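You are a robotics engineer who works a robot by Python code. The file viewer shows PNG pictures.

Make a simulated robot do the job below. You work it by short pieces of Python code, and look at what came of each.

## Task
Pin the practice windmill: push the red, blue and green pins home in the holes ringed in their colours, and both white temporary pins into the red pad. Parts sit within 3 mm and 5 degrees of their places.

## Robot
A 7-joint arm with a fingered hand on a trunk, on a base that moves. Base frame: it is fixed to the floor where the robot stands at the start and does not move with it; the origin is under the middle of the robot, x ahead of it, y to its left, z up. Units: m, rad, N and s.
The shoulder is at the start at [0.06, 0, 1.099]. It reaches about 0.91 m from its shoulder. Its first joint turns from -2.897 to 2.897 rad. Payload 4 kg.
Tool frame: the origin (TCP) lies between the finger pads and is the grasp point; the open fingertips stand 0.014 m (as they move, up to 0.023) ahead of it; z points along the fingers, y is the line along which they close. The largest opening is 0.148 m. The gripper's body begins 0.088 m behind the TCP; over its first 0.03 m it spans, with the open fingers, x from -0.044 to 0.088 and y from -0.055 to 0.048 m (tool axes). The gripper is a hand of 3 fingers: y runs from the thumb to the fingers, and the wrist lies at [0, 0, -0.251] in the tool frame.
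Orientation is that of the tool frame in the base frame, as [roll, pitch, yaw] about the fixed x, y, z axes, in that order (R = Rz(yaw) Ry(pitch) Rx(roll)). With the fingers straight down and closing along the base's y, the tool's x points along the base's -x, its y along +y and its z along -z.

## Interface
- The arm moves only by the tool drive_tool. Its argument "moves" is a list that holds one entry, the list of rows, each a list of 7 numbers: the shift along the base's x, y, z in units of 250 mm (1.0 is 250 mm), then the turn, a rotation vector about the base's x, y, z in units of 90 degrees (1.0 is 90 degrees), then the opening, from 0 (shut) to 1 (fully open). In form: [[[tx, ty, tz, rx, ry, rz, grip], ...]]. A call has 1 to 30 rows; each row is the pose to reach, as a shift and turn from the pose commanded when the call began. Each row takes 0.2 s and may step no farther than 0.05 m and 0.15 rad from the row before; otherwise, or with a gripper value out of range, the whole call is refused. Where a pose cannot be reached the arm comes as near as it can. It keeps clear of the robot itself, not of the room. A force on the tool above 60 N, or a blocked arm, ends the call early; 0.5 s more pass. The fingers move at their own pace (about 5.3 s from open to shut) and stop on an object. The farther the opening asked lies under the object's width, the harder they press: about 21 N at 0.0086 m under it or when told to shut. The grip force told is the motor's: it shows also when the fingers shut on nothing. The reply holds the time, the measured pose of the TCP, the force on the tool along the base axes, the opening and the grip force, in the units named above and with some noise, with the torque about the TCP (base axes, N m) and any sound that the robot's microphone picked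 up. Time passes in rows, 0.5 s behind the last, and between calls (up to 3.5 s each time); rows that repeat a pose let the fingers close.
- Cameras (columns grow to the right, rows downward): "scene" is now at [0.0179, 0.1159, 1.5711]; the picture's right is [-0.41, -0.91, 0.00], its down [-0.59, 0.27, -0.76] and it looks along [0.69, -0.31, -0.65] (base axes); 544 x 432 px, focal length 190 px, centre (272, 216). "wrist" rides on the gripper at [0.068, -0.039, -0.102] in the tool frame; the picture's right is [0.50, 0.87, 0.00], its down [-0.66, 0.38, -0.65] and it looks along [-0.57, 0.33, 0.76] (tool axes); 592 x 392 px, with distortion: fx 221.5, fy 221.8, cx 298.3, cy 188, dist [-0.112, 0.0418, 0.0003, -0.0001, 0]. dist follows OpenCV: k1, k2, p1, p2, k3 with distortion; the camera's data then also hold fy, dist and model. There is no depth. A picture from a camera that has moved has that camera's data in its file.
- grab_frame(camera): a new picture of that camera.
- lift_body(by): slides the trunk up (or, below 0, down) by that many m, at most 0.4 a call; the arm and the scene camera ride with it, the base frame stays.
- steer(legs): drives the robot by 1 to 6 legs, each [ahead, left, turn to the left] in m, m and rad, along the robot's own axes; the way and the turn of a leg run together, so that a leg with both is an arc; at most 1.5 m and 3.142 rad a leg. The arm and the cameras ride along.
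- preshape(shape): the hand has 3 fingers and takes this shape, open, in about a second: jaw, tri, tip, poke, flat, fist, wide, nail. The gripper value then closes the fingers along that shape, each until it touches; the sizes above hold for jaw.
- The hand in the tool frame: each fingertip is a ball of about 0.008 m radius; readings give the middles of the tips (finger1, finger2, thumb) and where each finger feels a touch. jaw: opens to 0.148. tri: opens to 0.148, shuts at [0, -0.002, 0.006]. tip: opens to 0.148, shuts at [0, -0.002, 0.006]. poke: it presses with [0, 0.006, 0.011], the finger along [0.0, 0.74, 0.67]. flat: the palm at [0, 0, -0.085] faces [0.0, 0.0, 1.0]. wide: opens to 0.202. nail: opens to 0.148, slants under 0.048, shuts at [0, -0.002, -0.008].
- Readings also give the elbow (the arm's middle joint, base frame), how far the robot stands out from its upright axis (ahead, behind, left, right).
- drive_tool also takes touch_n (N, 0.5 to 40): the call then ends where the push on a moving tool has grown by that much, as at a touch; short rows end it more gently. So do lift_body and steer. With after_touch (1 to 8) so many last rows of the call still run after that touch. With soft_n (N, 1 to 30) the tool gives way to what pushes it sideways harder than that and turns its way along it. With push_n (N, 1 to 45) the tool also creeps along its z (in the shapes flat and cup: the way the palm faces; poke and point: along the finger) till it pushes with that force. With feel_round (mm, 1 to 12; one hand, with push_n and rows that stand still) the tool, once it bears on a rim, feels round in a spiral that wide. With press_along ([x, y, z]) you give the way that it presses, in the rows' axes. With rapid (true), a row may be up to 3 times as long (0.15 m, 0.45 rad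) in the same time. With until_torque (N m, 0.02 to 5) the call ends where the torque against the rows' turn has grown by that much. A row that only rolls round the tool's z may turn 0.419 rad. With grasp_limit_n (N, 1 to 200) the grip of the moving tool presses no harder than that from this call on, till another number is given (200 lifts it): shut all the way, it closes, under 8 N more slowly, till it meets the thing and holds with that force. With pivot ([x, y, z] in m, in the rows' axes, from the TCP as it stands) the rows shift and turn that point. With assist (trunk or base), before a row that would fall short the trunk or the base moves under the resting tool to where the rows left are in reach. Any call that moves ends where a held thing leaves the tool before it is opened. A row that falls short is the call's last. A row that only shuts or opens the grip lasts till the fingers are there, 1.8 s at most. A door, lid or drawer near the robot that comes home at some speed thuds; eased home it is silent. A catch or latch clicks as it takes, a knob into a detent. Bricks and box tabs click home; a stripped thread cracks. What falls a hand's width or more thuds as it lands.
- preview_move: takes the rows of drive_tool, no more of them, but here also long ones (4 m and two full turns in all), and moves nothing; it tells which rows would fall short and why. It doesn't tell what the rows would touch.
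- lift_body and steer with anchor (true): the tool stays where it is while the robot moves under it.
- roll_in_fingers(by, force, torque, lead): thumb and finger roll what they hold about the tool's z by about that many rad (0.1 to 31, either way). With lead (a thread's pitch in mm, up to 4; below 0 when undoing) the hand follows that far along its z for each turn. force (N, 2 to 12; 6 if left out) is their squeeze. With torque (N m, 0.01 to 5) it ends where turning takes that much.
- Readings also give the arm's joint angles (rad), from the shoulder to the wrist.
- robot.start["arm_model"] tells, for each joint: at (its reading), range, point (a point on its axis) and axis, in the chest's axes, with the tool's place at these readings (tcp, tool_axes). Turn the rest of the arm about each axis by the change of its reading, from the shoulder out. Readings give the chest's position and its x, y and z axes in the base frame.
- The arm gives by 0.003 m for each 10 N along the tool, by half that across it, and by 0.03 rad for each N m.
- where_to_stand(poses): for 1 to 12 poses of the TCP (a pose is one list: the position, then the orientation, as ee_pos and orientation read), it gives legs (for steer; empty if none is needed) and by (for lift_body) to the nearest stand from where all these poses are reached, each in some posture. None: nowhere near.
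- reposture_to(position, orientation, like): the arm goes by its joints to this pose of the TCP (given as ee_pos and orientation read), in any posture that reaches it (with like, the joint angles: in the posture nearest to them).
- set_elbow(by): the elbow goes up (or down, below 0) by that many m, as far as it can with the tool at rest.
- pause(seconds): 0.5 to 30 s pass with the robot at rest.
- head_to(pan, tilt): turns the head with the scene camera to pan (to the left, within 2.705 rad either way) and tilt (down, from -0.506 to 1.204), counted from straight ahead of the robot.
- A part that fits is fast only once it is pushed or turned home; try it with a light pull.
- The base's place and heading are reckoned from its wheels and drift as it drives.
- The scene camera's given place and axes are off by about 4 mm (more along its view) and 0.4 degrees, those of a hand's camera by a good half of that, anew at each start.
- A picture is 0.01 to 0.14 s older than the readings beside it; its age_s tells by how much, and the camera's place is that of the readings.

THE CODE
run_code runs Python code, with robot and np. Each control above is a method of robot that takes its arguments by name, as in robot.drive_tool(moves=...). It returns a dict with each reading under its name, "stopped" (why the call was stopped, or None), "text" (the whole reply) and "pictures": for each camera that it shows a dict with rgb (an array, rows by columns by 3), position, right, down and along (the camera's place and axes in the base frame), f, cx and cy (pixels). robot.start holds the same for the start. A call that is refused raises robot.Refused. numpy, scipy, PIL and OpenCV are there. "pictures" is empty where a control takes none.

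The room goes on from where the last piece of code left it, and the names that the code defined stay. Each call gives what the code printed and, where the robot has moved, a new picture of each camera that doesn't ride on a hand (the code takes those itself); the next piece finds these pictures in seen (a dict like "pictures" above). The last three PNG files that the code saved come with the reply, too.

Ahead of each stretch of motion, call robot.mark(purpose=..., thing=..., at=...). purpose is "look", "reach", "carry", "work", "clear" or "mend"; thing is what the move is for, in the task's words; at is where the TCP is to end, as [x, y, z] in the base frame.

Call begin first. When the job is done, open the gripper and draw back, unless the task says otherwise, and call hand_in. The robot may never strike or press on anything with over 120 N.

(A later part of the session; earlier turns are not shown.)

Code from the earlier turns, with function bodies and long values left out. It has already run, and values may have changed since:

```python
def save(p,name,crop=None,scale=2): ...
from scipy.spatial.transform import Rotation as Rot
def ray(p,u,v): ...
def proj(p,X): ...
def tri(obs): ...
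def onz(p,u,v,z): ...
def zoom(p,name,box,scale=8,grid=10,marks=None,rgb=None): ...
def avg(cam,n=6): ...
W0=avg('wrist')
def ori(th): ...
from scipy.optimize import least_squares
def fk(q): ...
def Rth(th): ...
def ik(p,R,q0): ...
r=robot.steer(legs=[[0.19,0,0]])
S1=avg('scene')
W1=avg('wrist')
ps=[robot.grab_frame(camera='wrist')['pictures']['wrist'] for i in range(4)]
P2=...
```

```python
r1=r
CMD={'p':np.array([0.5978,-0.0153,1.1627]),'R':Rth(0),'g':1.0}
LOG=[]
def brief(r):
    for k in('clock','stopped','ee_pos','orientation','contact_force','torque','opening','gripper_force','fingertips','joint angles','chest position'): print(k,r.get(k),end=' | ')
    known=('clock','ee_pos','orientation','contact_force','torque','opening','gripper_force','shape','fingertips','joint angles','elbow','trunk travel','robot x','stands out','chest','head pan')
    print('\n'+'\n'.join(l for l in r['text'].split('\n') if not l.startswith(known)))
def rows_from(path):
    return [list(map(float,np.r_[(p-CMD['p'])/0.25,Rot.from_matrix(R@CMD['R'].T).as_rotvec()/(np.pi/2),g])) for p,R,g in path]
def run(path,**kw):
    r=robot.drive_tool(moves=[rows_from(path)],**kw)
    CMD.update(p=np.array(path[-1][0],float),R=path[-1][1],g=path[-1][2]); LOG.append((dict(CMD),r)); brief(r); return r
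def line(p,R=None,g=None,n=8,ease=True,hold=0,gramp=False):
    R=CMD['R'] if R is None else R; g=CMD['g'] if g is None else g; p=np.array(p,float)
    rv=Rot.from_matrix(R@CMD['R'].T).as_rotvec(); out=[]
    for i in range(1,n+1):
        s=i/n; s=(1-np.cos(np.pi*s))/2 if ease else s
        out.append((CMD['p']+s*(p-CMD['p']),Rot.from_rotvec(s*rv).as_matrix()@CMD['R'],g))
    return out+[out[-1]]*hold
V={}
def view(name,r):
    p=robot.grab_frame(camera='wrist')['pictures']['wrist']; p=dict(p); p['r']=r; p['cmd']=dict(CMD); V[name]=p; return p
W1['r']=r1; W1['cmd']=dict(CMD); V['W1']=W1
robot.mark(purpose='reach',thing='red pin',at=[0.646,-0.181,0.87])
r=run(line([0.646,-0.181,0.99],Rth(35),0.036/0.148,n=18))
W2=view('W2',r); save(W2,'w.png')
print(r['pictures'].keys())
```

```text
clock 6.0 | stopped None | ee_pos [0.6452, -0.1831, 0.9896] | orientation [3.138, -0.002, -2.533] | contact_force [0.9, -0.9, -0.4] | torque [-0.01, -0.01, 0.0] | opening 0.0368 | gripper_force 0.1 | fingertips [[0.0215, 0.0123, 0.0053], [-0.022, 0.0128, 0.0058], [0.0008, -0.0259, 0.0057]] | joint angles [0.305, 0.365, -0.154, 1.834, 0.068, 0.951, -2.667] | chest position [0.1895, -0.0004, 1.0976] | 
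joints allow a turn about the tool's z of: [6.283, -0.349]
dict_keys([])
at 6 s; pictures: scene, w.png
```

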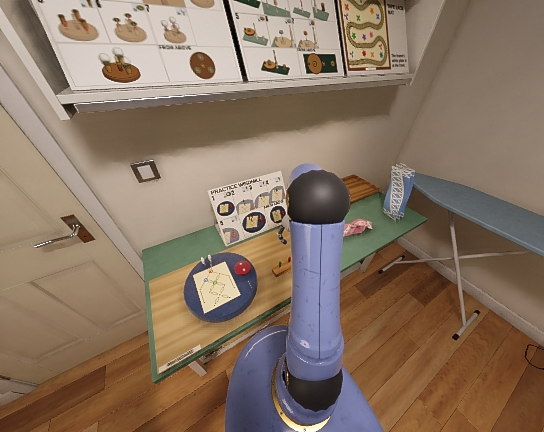

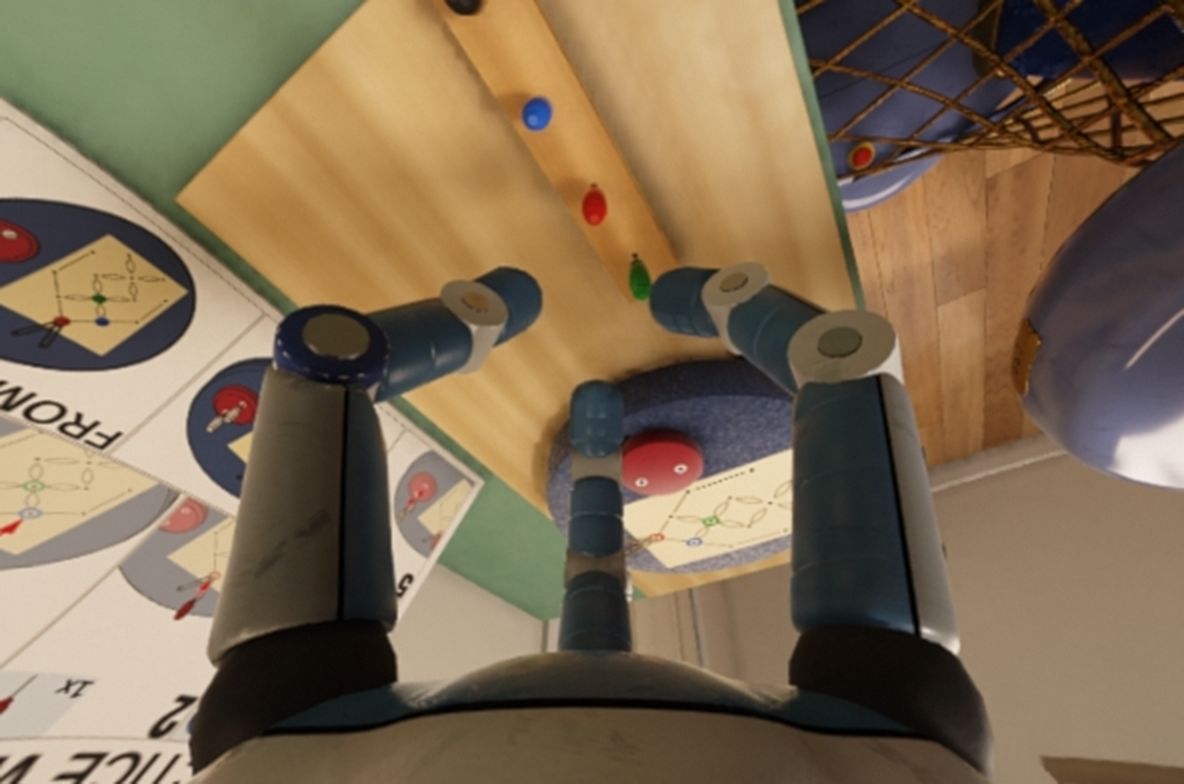

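```python
zoom(W2,'w.png',(240,35,350,160),8); zoom(W2,'w2.png',(300,205,405,290),10)
S2=avg('scene'); zoom(S2,'s.png',(200,165,300,250),10)
q=np.array(r['joint angles']); print(fk(q)[0]+r['chest position'],Rot.from_matrix(fk(q)[1]).as_euler('xyz'))
Rm=Rot.from_euler('xyz',r['orientation']).as_matrix()
for p in(W1,W2):
    Rm=Rot.from_euler('xyz',p['r']['orientation']).as_matrix()
    print(Rm.T@(p['position']-p['r']['ee_pos']),Rm.T@p['along'],Rm.T@p['right'])
    Rm=p['cmd']['R']
    print('cmd',Rm.T@(p['position']-p['cmd']['p']),Rm.T@p['along'],Rm.T@p['right'])
    t,Rm=fk(np.array(p['r']['joint angles']))
    print('fk',Rm.T@(p['position']-t-p['r']['chest position']),Rm.T@p['along'],Rm.T@p['right'])
```

```text
[ 0.64567608 -0.18240637  0.98950717] [ 3.13818477e+00 -1.13995831e-03 -2.53405277e+00]
[ 0.07037342 -0.038784   -0.10365464] [-0.56454872  0.32764369  0.75753153] [ 0.50021212  0.86590306 -0.00175294]
cmd [ 0.0696 -0.0381 -0.1027] [-0.5655  0.327   0.7571] [ 0.4997  0.8662 -0.0009]
fk [ 0.06962798 -0.03787589 -0.10353027] [-0.56616173  0.32671021  0.75673047] [ 4.99116315e-01  8.66536638e-01 -7.13794105e-04]
[ 0.06769314 -0.03719397 -0.1014991 ] [-0.56637703  0.32619796  0.75684556] [4.99114302e-01 8.66533954e-01 1.13714318e-05]
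cmd [ 0.06943529 -0.03866627 -0.1011    ] [-0.56561058  0.32763038  0.7568    ] [ 0.49713655  0.86766043 -0.0041    ]
fk [ 0.06835331 -0.03758098 -0.10164364] [-0.56538033  0.32693063  0.75727452] [ 5.00023434e-01  8.66009481e-01 -5.78749630e-04]
at 6 s; pictures: w.png, w2.png, s.png
```

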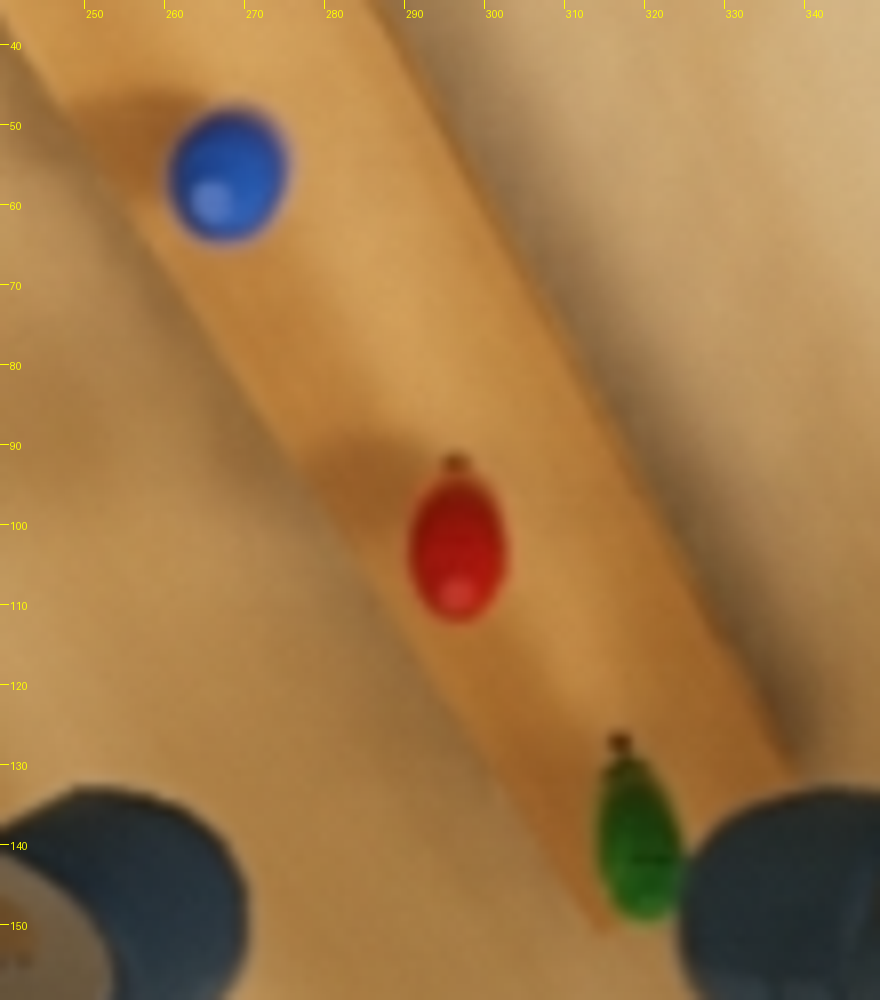

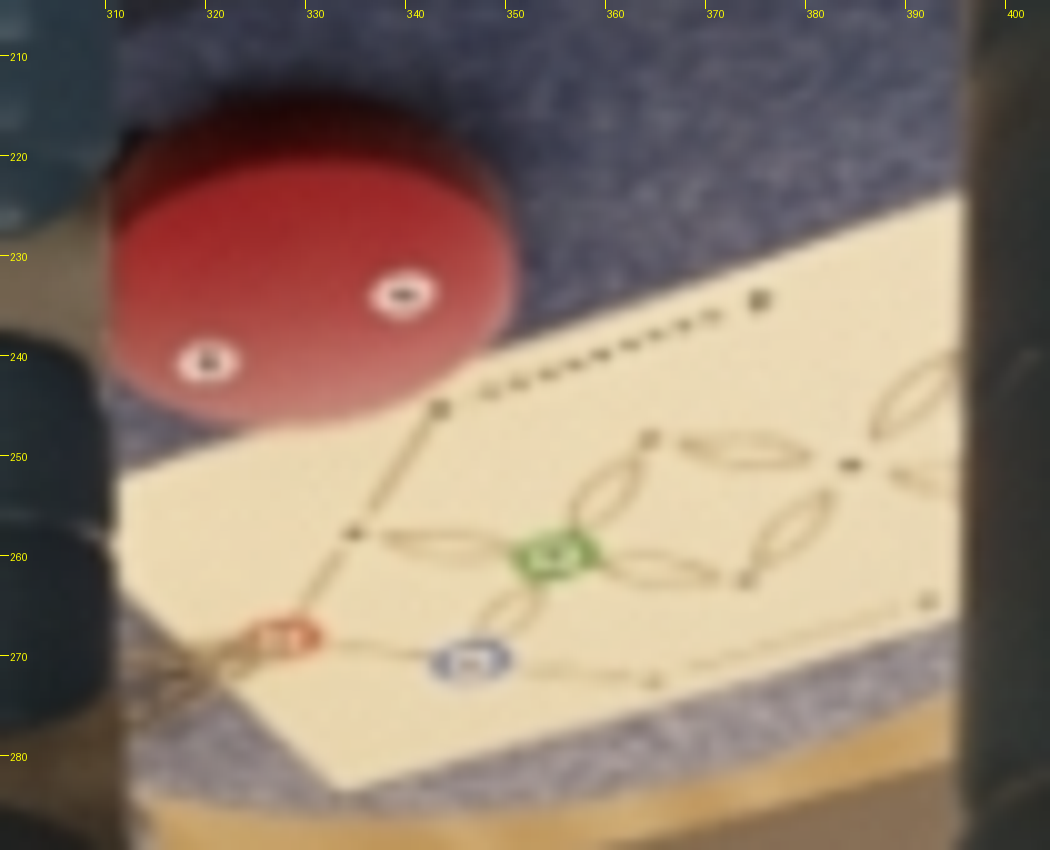

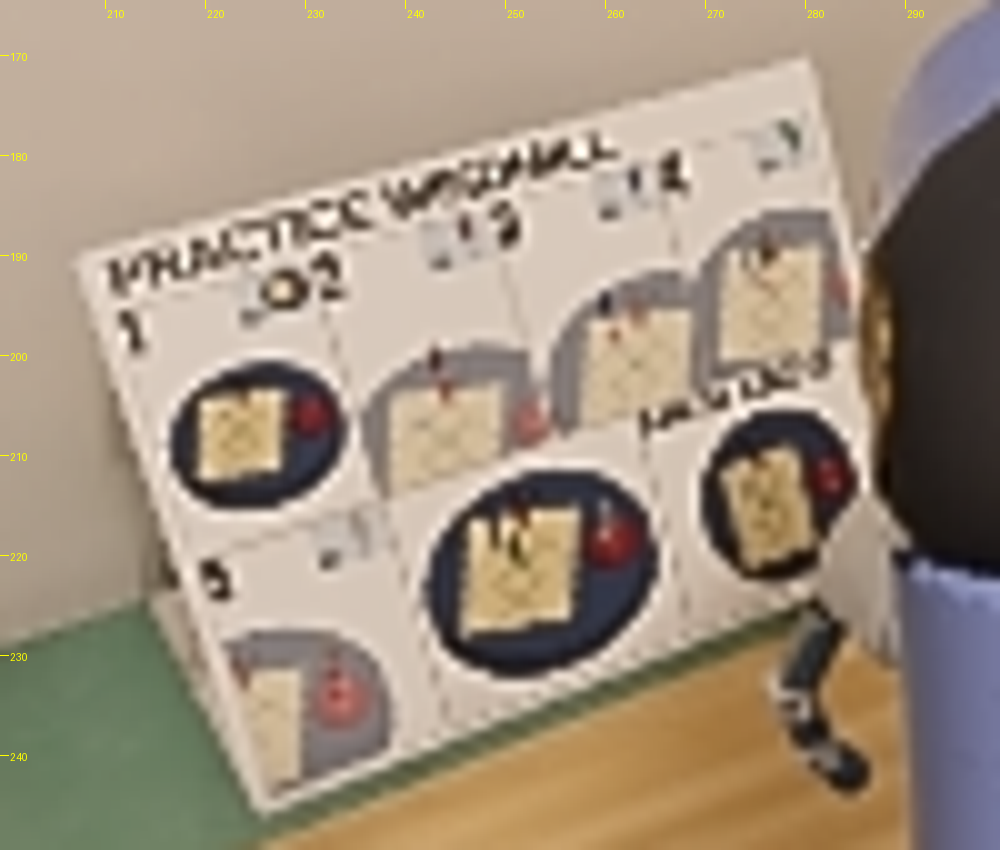

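```python
CH=np.array([0.1898,-0.0002,1.0979])
c0=np.array([0.068,-0.0392,-0.102]); 
def orth(r,a):
    r=np.array(r,float);a=np.array(a,float);a/=np.linalg.norm(a);r-=a*(a@r);r/=np.linalg.norm(r);return np.stack([r,np.cross(a,r),a],1)
C0=orth([0.5,0.866,0],[-0.5658,0.3267,0.757])
MOUNT=np.zeros(6)
INTR={k:W1[k] for k in('f','fy','cx','cy','dist')}
def toolpose(r):
    t,R=fk(np.array(r['joint angles'])); dz=-(r['trunk travel left (down, up)'][0]+0.534)
    return t+CH+[0,0,dz],R
def cam(t,R,m=None):
    m=MOUNT if m is None else m
    C=R@Rot.from_rotvec(m[3:]).as_matrix()@C0
    return dict(INTR,position=t+R@(c0+m[:3]),right=C[:,0],down=C[:,1],along=C[:,2])
def tcam(m=None): return cam(np.zeros(3),np.eye(3),m)
def circ(c,X,rad,n=24):
    d=X-c['position'];L=np.linalg.norm(d);d=d/L;a=np.cross(d,[0.3,0.2,1]);a/=np.linalg.norm(a);b=np.cross(d,a)
    rr=rad/np.sqrt(1-(rad/L)**2)
    return proj(c,np.array([X+rr*(np.cos(t)*a+np.sin(t)*b) for t in np.linspace(0,2*np.pi,n,endpoint=False)]))
zoom(W2,'w.png',(220,115,380,235),8,marks=np.vstack([circ(tcam(),np.array(f),0.008) for f in W2['r']['fingertips']]))
zoom(W1,'w2.png',(110,70,490,280),4,grid=20,marks=np.vstack([circ(tcam(),np.array(f),0.008,12) for f in W1['r']['fingertips']]))
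OBS={'W1':{k:v[1] for k,v in P2.items()},'W2':{'redhead':(296.8,102.7),'redhole':(296.4,92.3),'greenhead':(319.3,139.2),'greenhole':(317,127.2),'bluehead':(268,56),'R':(327.7,268.2),'B':(346.5,270.6),'G':(354.9,260),'pad1':(339.8,233.9),'pad2':(320.3,240.6),'c1':(333.7,283.8),
 'd1':(375.4,234.4),'d2':(343.4,245.4),'d3':(334.9,257.7),'d4':(364.4,248.3),'d5':(384.5,251),'d6':(374.1,262.5),'d7':(364.8,272.6),'d8':(392.3,264.5)}}
OBS['W1'].update({'bluehead':(156.8,24),'bluehole':(167.8,23.1),'d1':(337.7,104.7),'d2':(322.2,131.4),'d3':(328.2,148.7),'d4':(343.1,124.6),'d5':(364.5,118),'d6':(368.3,136.4),'d7':(371.3,153.3),'d8':(388.8,130.2),'d9':(360.2,97.3),'d10':(386.4,110.9)})
def vc(n): return cam(*toolpose(V[n]['r']))
for k in OBS['W2']:
    X,e=tri([(vc(n),*OBS[n][k]) for n in('W1','W2')]); print(k,X.round(4),e)
```

```text
redhead [ 0.6461 -0.1826  0.8686] [0.98, 0.98]
redhole [ 0.6468 -0.1821  0.8319] [1.09, 1.09]
greenhead [ 0.6414 -0.1331  0.8664] [0.91, 0.91]
greenhole [ 0.6418 -0.1324  0.8331] [1.17, 1.17]
bluehead [ 0.6513 -0.2325  0.8662] [1.14, 1.14]
R [0.7348 0.1534 0.8584] [1.27, 1.27]
B [0.702  0.1798 0.8591] [1.54, 1.54]
G [0.675  0.1477 0.8584] [1.57, 1.57]
pad1 [0.6701 0.0231 0.8813] [1.27, 1.27]
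pad2 [0.7036 0.0262 0.8812] [1.31, 1.31]
c1 [0.7465 0.2259 0.8591] [1.18, 1.18]
d1 [0.6208 0.082  0.8589] [1.22, 1.22]
d2 [0.6806 0.0871 0.8596] [1.36, 1.36]
d3 [0.7079 0.1205 0.8589] [1.57, 1.57]
d4 [0.648  0.1146 0.8591] [1.59, 1.59]
d5 [0.6153 0.1421 0.859 ] [1.38, 1.38]
d6 [0.642  0.175  0.8588] [1.56, 1.56]
d7 [0.6693 0.2077 0.8588] [1.29, 1.29]
d8 [0.6093 0.2018 0.8589] [1.29, 1.29]
at 6 s; pictures: w.png, w2.png
```

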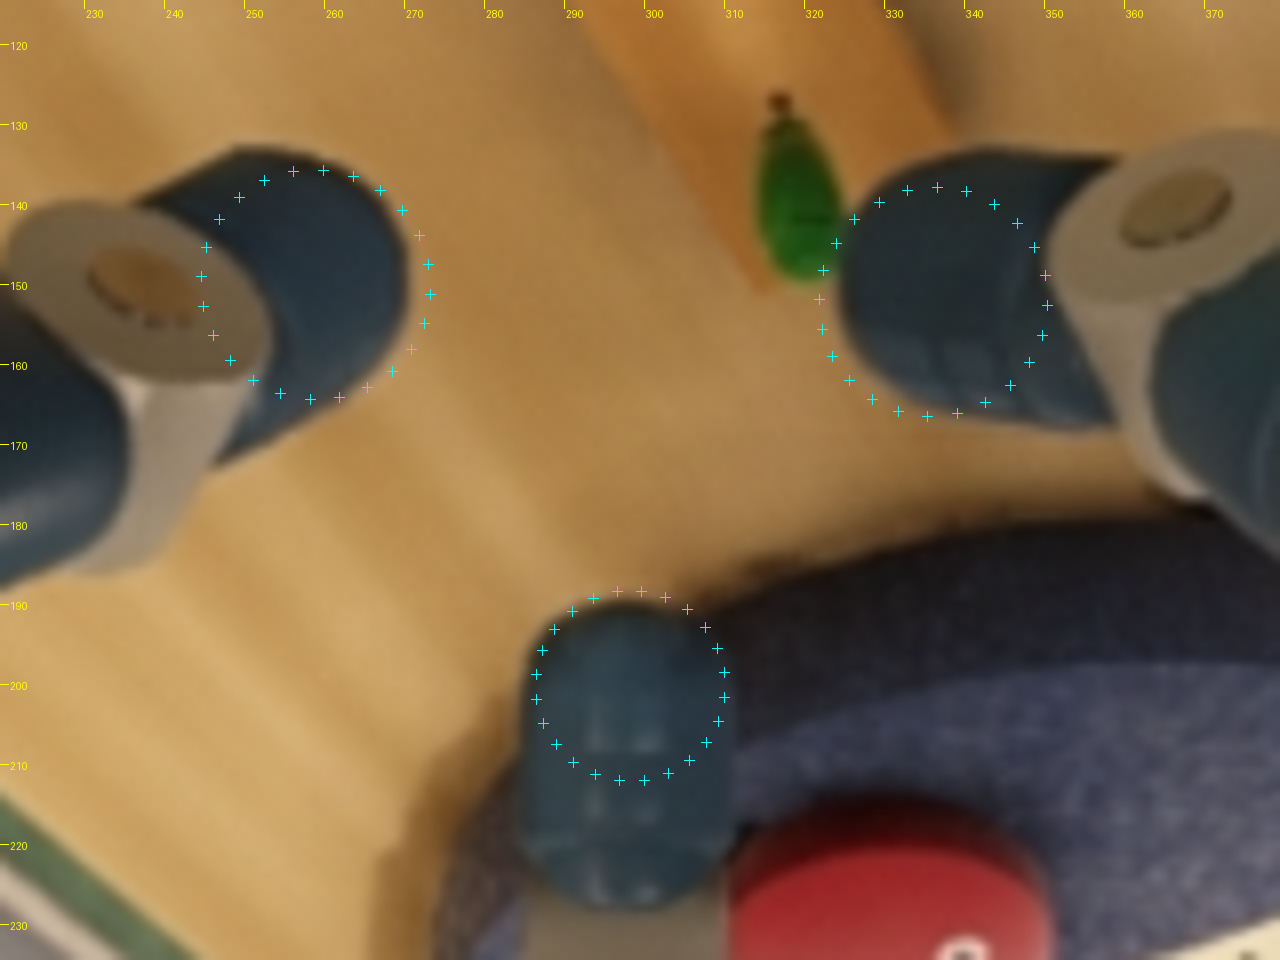

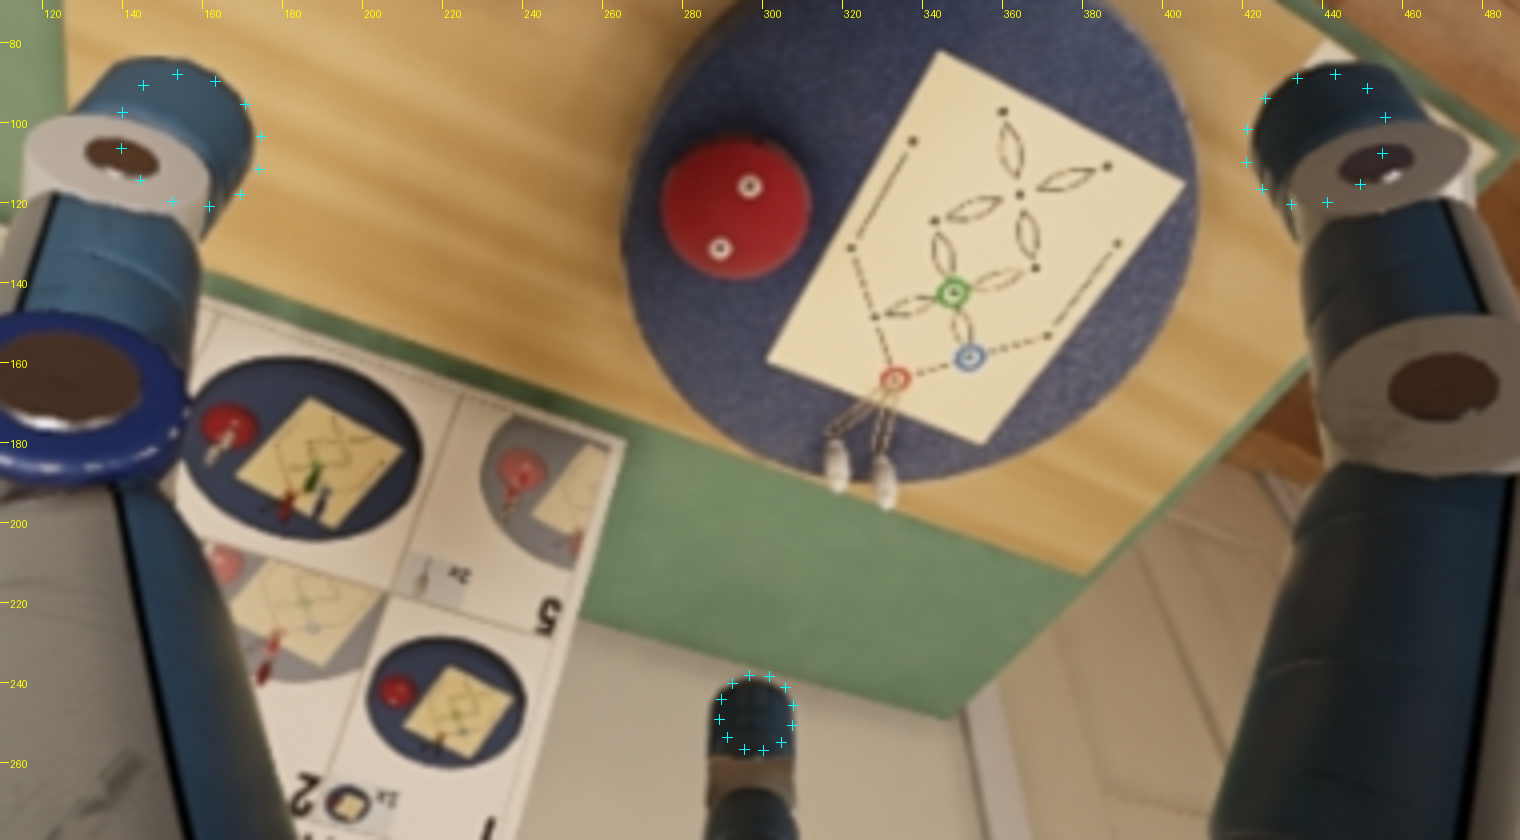

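```python
r=run(line([0.6465,-0.1813,0.905],g=0.028/0.148,n=7))
W3=view('W3',r); save(W3,'w.png'); zoom(W3,'w2.png',(230,40,360,220),6)
print(toolpose(r)[0],Rot.from_matrix(toolpose(r)[1]).as_euler('xyz'))
```

```text
clock 7.7 | stopped None | ee_pos [0.646, -0.1815, 0.906] | orientation [3.138, -0.002, -2.533] | contact_force [-0.8, -0.3, 0.5] | torque [-0.01, 0.02, 0.01] | opening 0.0279 | gripper_force 0.1 | fingertips [[0.0182, 0.0109, 0.0054], [-0.0187, 0.0112, 0.0059], [0.0002, -0.0214, 0.0056]] | joint angles [0.33, 0.511, -0.122, 1.911, 0.089, 0.726, -2.683] | chest position [0.1878, 0.0007, 1.0992] | 
joints allow a turn about the tool's z of: [6.283, -1.222]
[ 0.64679073 -0.18168645  0.90531128] [ 3.14054229e+00 -1.04296694e-03 -2.53259181e+00]
at 8 s; pictures: scene, w.png, w2.png
```

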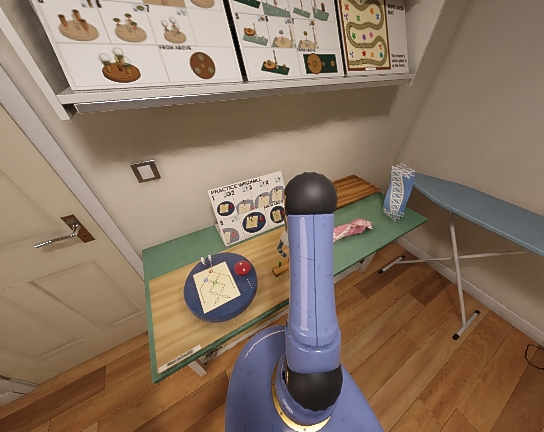

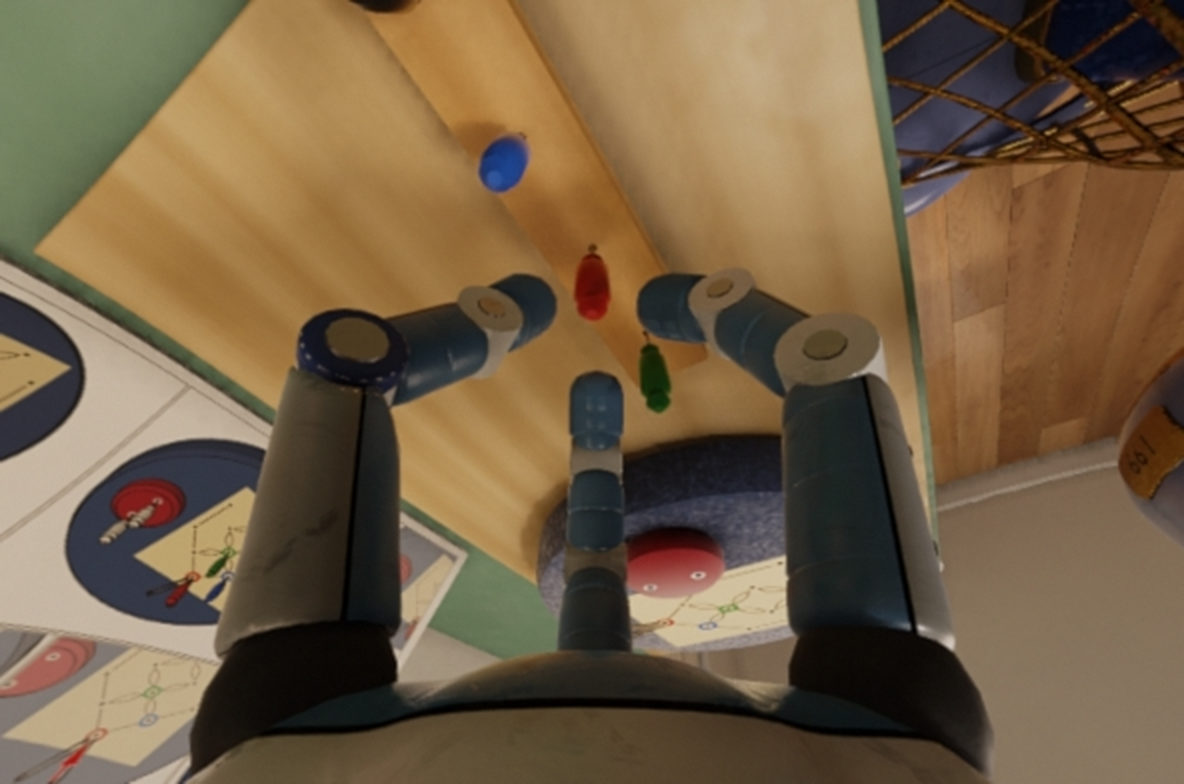

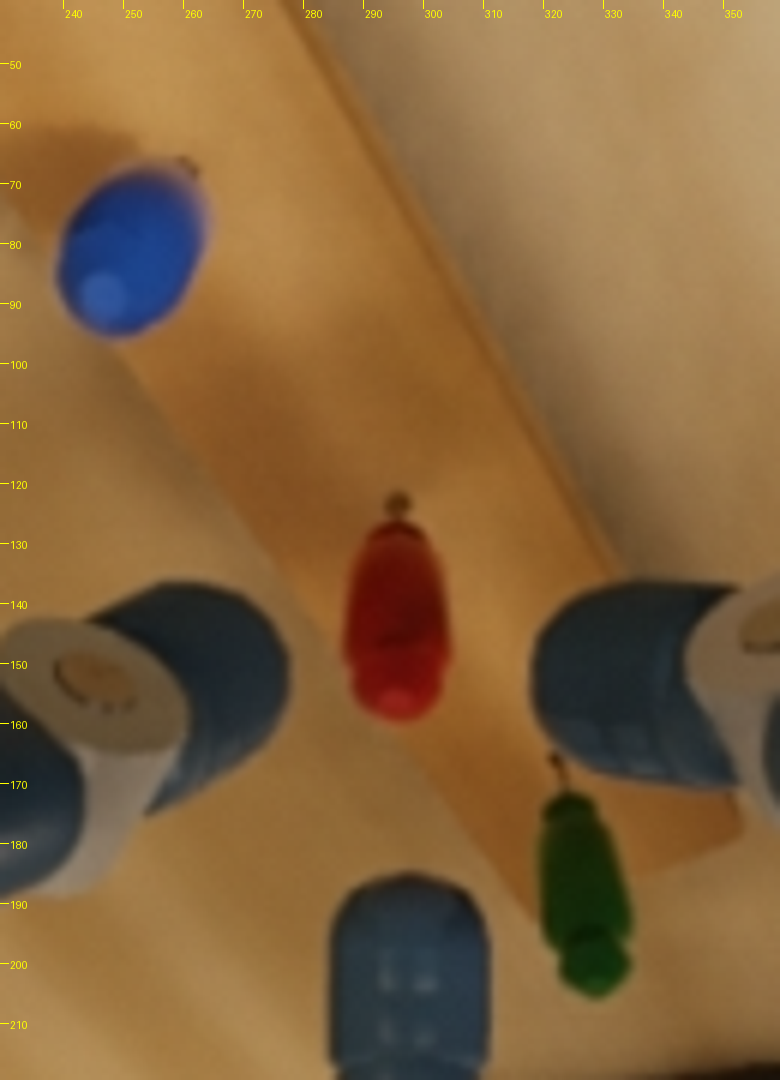

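```python
def gam(p,g=0.6): return 255*(np.asarray(p['rgb'],float)/255)**g
zoom(W3,'w.png',(275,112,345,212),11,grid=5,rgb=gam(W3)); zoom(W3,'w2.png',(305,255,400,330),11,grid=5)
zoom(W3,'c.png',(25,215,135,320),9)
```

```text
at 8 s; pictures: w.png, w2.png, c.png
```

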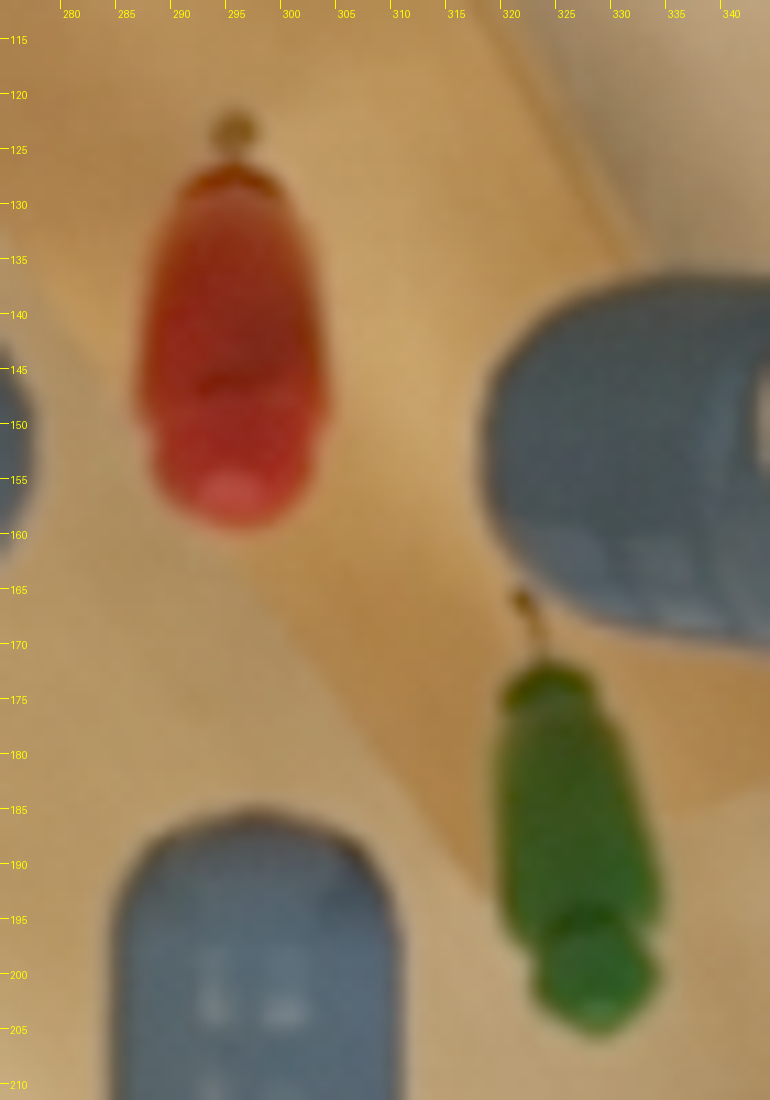

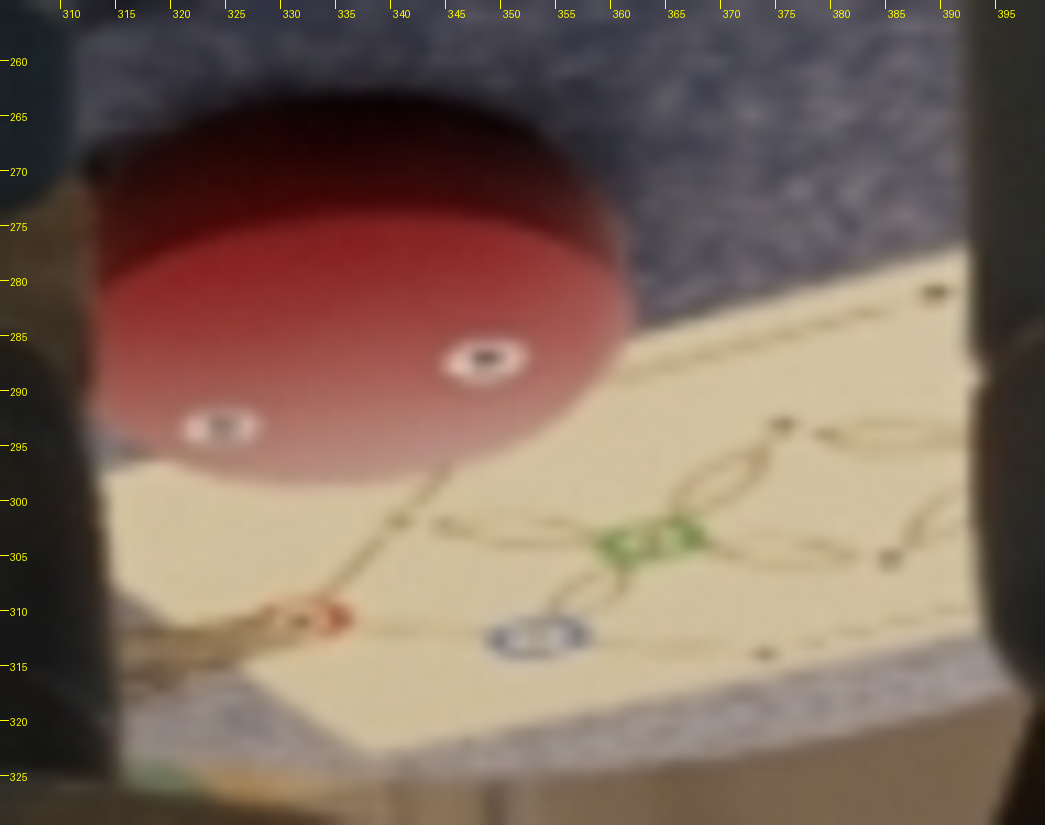

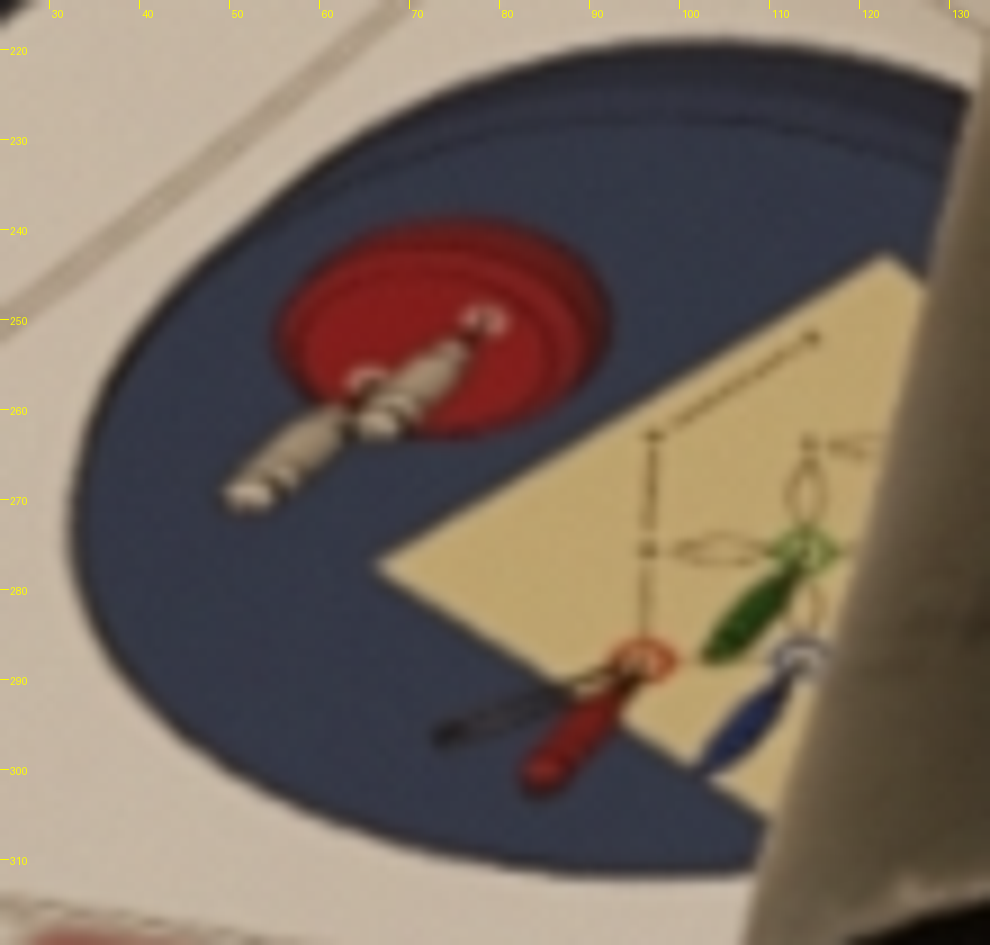

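```python
OBS['W3']={'redhole':(295.8,123.4),'greenhole':(321.9,165.9),'bluehole':(260.2,67.6),'redtop':(295.6,156.2),'bluetop':(246.8,88.6),'greentop':(329,203.6),
 'pad1':(348.7,287),'pad2':(324.7,293.2),'R':(331.9,310.8),'B':(353.4,312.4),'G':(363.8,303.7),'d1':(389.6,281),'d3':(340.9,301.8),'d4':(375.7,293.1),'d6':(385.4,305.2),'d7':(374,313.9)}
OBS['W2'].update({'redtop':(296.5,108.7),'bluetop':(265.8,59.6)})
OBS['W1'].update({'redtop':(185,39.8),'bluetop':(149.7,24.2),'greentop':(217.7,54.3)})
for n in OBS:
    for k in('redhead','greenhead','bluehead'): OBS[n].pop(k,None)
PAPER=['R','B','G','c1','c2','c3','c4']+['d%d'%i for i in range(1,11)]
uv0=proj(tcam(np.zeros(6)),[0,0,0.0057]); print(uv0)
PT={};DP={}
def ba(verbose=True,st=0.0003,sr=0.0008):
    global MOUNT
    views=list(OBS); names=sorted({k for n in views for k in OBS[n] if sum(k in OBS[m] for m in views)>1})
    TP={n:toolpose(V[n]['r']) for n in views}
    X0=[tri([(cam(*TP[n]),*OBS[n][k]) for n in views if k in OBS[n]])[0] for k in names]
    nv=len(views)
    def f(x,det=False):
        m=x[:6];dp=x[6:6+6*nv].reshape(-1,6);X=x[6+6*nv:].reshape(-1,3)
        res=[m[:3]/0.002,m[3:]/0.004,(dp[:,:3]/st).ravel(),(dp[:,3:]/sr).ravel(),(proj(tcam(m),[0,0,0.0057])-[297.6,uv0[1]-0.5])/[0.3,1.5]]
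        pz=np.array([X[i,2] for i,k in enumerate(names) if k in PAPER]);res.append((pz-pz.mean())/0.0002)
        for j,n in enumerate(views):
            t,R=TP[n];c=cam(t+dp[j,:3],Rot.from_rotvec(dp[j,3:]).as_matrix()@R,m)
            ks=[k for k in OBS[n] if k in names]
            e=np.atleast_2d(proj(c,X[[names.index(k) for k in ks]]))-np.array([OBS[n][k] for k in ks])
            sg=np.array([0.7 if('top' in k or k[0]=='c') else 0.25 for k in ks])[:,None]
            res.append((e/sg).ravel())
            if det: print(n,'rms',np.sqrt((e**2).mean()).round(2),'dp',(dp[j]*1000).round(2),{k:x.round(1).tolist() for k,x in zip(ks,e) if abs(x).max()>0.6})
        return np.concatenate(res)
    s=least_squares(f,np.r_[MOUNT,np.zeros(6*nv),np.ravel(X0)],x_scale=1e-3,loss='soft_l1',f_scale=2)
    MOUNT=s.x[:6].copy(); cov=np.linalg.inv(s.jac.T@s.jac); sd=np.sqrt(np.diag(cov))
    for i,k in enumerate(names): PT[k]=s.x[6+6*nv:].reshape(-1,3)[i]
    for j,n in enumerate(views): DP[n]=s.x[6:6+6*nv].reshape(-1,6)[j]
    if verbose:
        f(s.x,True); print('mount',(MOUNT*1000).round(2),'sd',(sd[:6]*1000).round(2),'tcp uv',proj(tcam(),[0,0,0.0057]))
        for i,k in enumerate(names):
            if k[0] not in 'cd': print(k,PT[k].round(4),(sd[6+6*nv+3*i:9+6*nv+3*i]*1000).round(2))
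ba()
t,R=toolpose(W3['r']); print(R.T@(PT['redhole']-t),R.T@(PT['redtop']-t))
```

```text
[298.2069493  169.73018672]
W1 rms 0.08 dp [ 0.17  0.01  0.07  0.16 -0.42 -0.4 ] {}
W2 rms 0.13 dp [ 0.14 -0.12 -0.09 -0.27 -0.17  0.68] {}
W3 rms 0.11 dp [-0.35  0.11  0.01 -0.06  0.3  -0.04] {}
mount [-1.12  0.87  1.28  1.02 -3.51 -6.17] sd [1.07 0.74 1.66 2.41 2.28 3.85] tcp uv [297.56192362 168.51186784]
B [0.7014 0.1804 0.8596] [1.64 1.28 1.77]
G [0.6746 0.1477 0.8596] [1.53 1.22 1.76]
R [0.7341 0.1539 0.8596] [1.52 1.18 1.76]
bluehole [ 0.6538 -0.2306  0.8321] [0.59 1.1  2.38]
bluetop [ 0.6529 -0.2311  0.8864] [0.72 1.08 2.38]
greenhole [ 0.644  -0.1312  0.8334] [0.69 1.12 1.78]
greentop [ 0.6427 -0.1323  0.8856] [0.81 1.3  1.9 ]
pad1 [0.6705 0.0242 0.8815] [1.08 1.08 1.67]
pad2 [0.704  0.0273 0.8817] [1.07 1.09 1.7 ]
redhole [ 0.6487 -0.1806  0.8331] [0.55 1.1  1.96]
redtop [ 0.6477 -0.1818  0.8858] [0.68 1.16 2.05]
[-0.00230169 -0.00030846  0.07223774] [-0.00075513 -0.00061812  0.01946198]
at 8 s; pictures: none, as the robot has not moved
```

```python
robot.mark(purpose='reach',thing='red pin',at=[0.6483,-0.1808,0.873])
r=run(line([0.6483,-0.1808,0.873],n=5))
W4=view('W4',r); zoom(W4,'w.png',(250,115,350,235),8,rgb=gam(W4),marks=proj(tcam(),[[0,0,z] for z in(-0.0128,0.0057,0.04)]))
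print(toolpose(r)[0])
```

```text
clock 9.0 | stopped None | ee_pos [0.6473, -0.1816, 0.873] | orientation [3.14, -0.002, -2.533] | contact_force [-0.4, 0.4, -0.8] | torque [-0.01, -0.01, 0.01] | opening 0.0279 | gripper_force 0.1 | fingertips [[0.0182, 0.0109, 0.0054], [-0.0187, 0.0112, 0.0059], [0.0002, -0.0214, 0.0056]] | joint angles [0.34, 0.581, -0.106, 1.916, 0.096, 0.651, -2.684] | chest position [0.1878, 0.0006, 1.0992] | 
joints allow a turn about the tool's z of: [6.283, -1.222]
[ 0.64902557 -0.18093894  0.87329194]
at 9 s; pictures: scene, w.png
```

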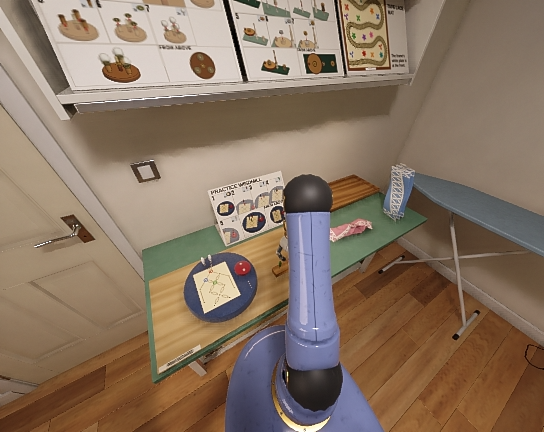

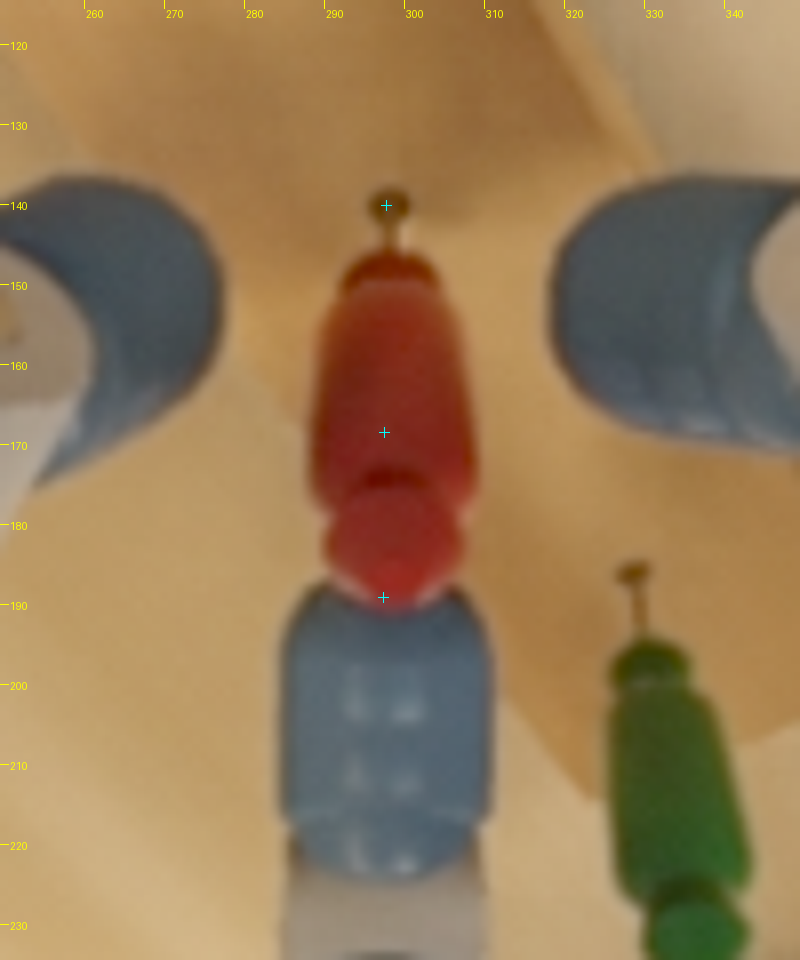

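```python
r=run(line(CMD['p'],g=0.0,n=1,hold=2))
W5=view('W5',r); zoom(W5,'w.png',(250,115,350,235),8,rgb=gam(W5),marks=proj(tcam(),[[0,0,z] for z in(-0.0128,0.0057,0.04)]))
print(toolpose(r)[0])
```

```text
clock 11.4 | stopped None | ee_pos [0.6476, -0.1816, 0.8727] | orientation [3.14, -0.002, -2.533] | contact_force [-0.2, -2.4, 0.4] | torque [-0.01, -0.01, -0.03] | opening 0.0082 | gripper_force 21.2 | fingertips [[0.01, 0.0056, 0.0048], [-0.0097, 0.0057, 0.0051], [0.0007, -0.0092, 0.0044]] | joint angles [0.339, 0.583, -0.106, 1.916, 0.096, 0.651, -2.683] | chest position [0.1879, 0.0004, 1.0992] | 
mean force: [-0.06, -0.57, 0.24]
touch: [[0.0056, 0.004, 0.0056], [-0.0047, 0.004, 0.0056], [0.0, -0.0044, 0.0056]]
joints allow a turn about the tool's z of: [6.283, -1.222]
[ 0.6487812  -0.18038972  0.87241922]
at 11 s; pictures: scene, w.png
```

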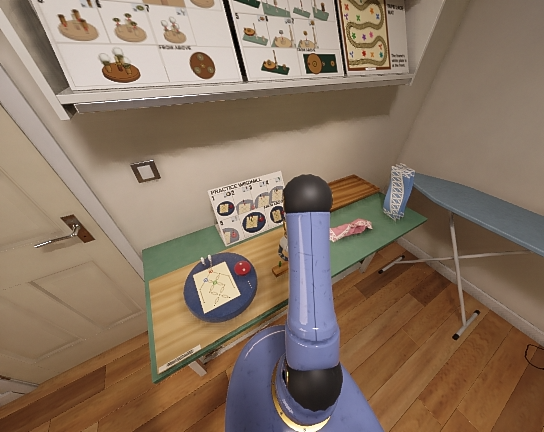

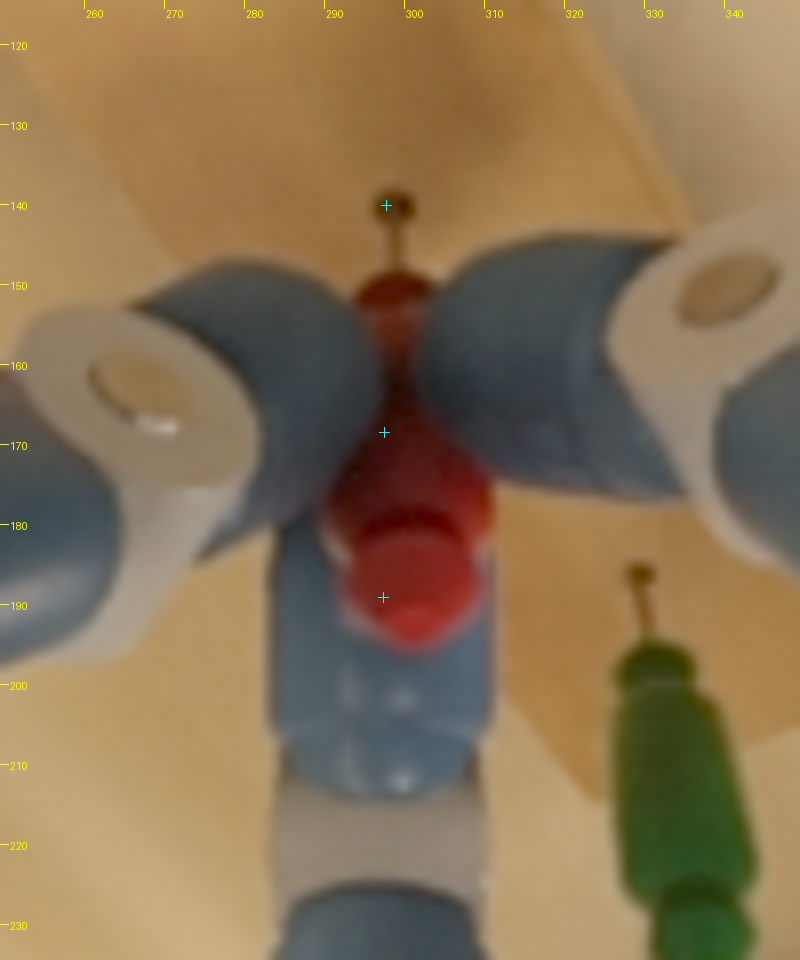

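```python
robot.mark(purpose='carry',thing='red pin',at=[0.734,0.154,0.90])
r=run(line([0.6483,-0.1808,0.935],n=8))
W6=view('W6',r); zoom(W6,'w.png',(250,90,350,210),8,rgb=gam(W6),marks=proj(tcam(),[[0,0,z] for z in(-0.0128,0.0057,0.06)]))
print(toolpose(r)[0])
```

```text
clock 13.8 | stopped None | ee_pos [0.648, -0.179, 0.9352] | orientation [3.14, -0.002, -2.533] | contact_force [-0.2, 0.1, -0.4] | torque [0.0, -0.02, 0.02] | opening 0.0083 | gripper_force 20.8 | fingertips [[0.01, 0.0056, 0.0048], [-0.0097, 0.0057, 0.0051], [0.0007, -0.0092, 0.0044]] | joint angles [0.302, 0.457, -0.15, 1.888, 0.093, 0.805, -2.681] | chest position [0.1878, 0.0007, 1.0995] | 
touch: [[0.0067, 0.0054, 0.005], [-0.0063, 0.0055, 0.0049], [0.0005, -0.0038, 0.005]]
joints allow a turn about the tool's z of: [6.283, -1.222]
[ 0.64847801 -0.17959709  0.93513891]
at 14 s; pictures: scene, w.png
```

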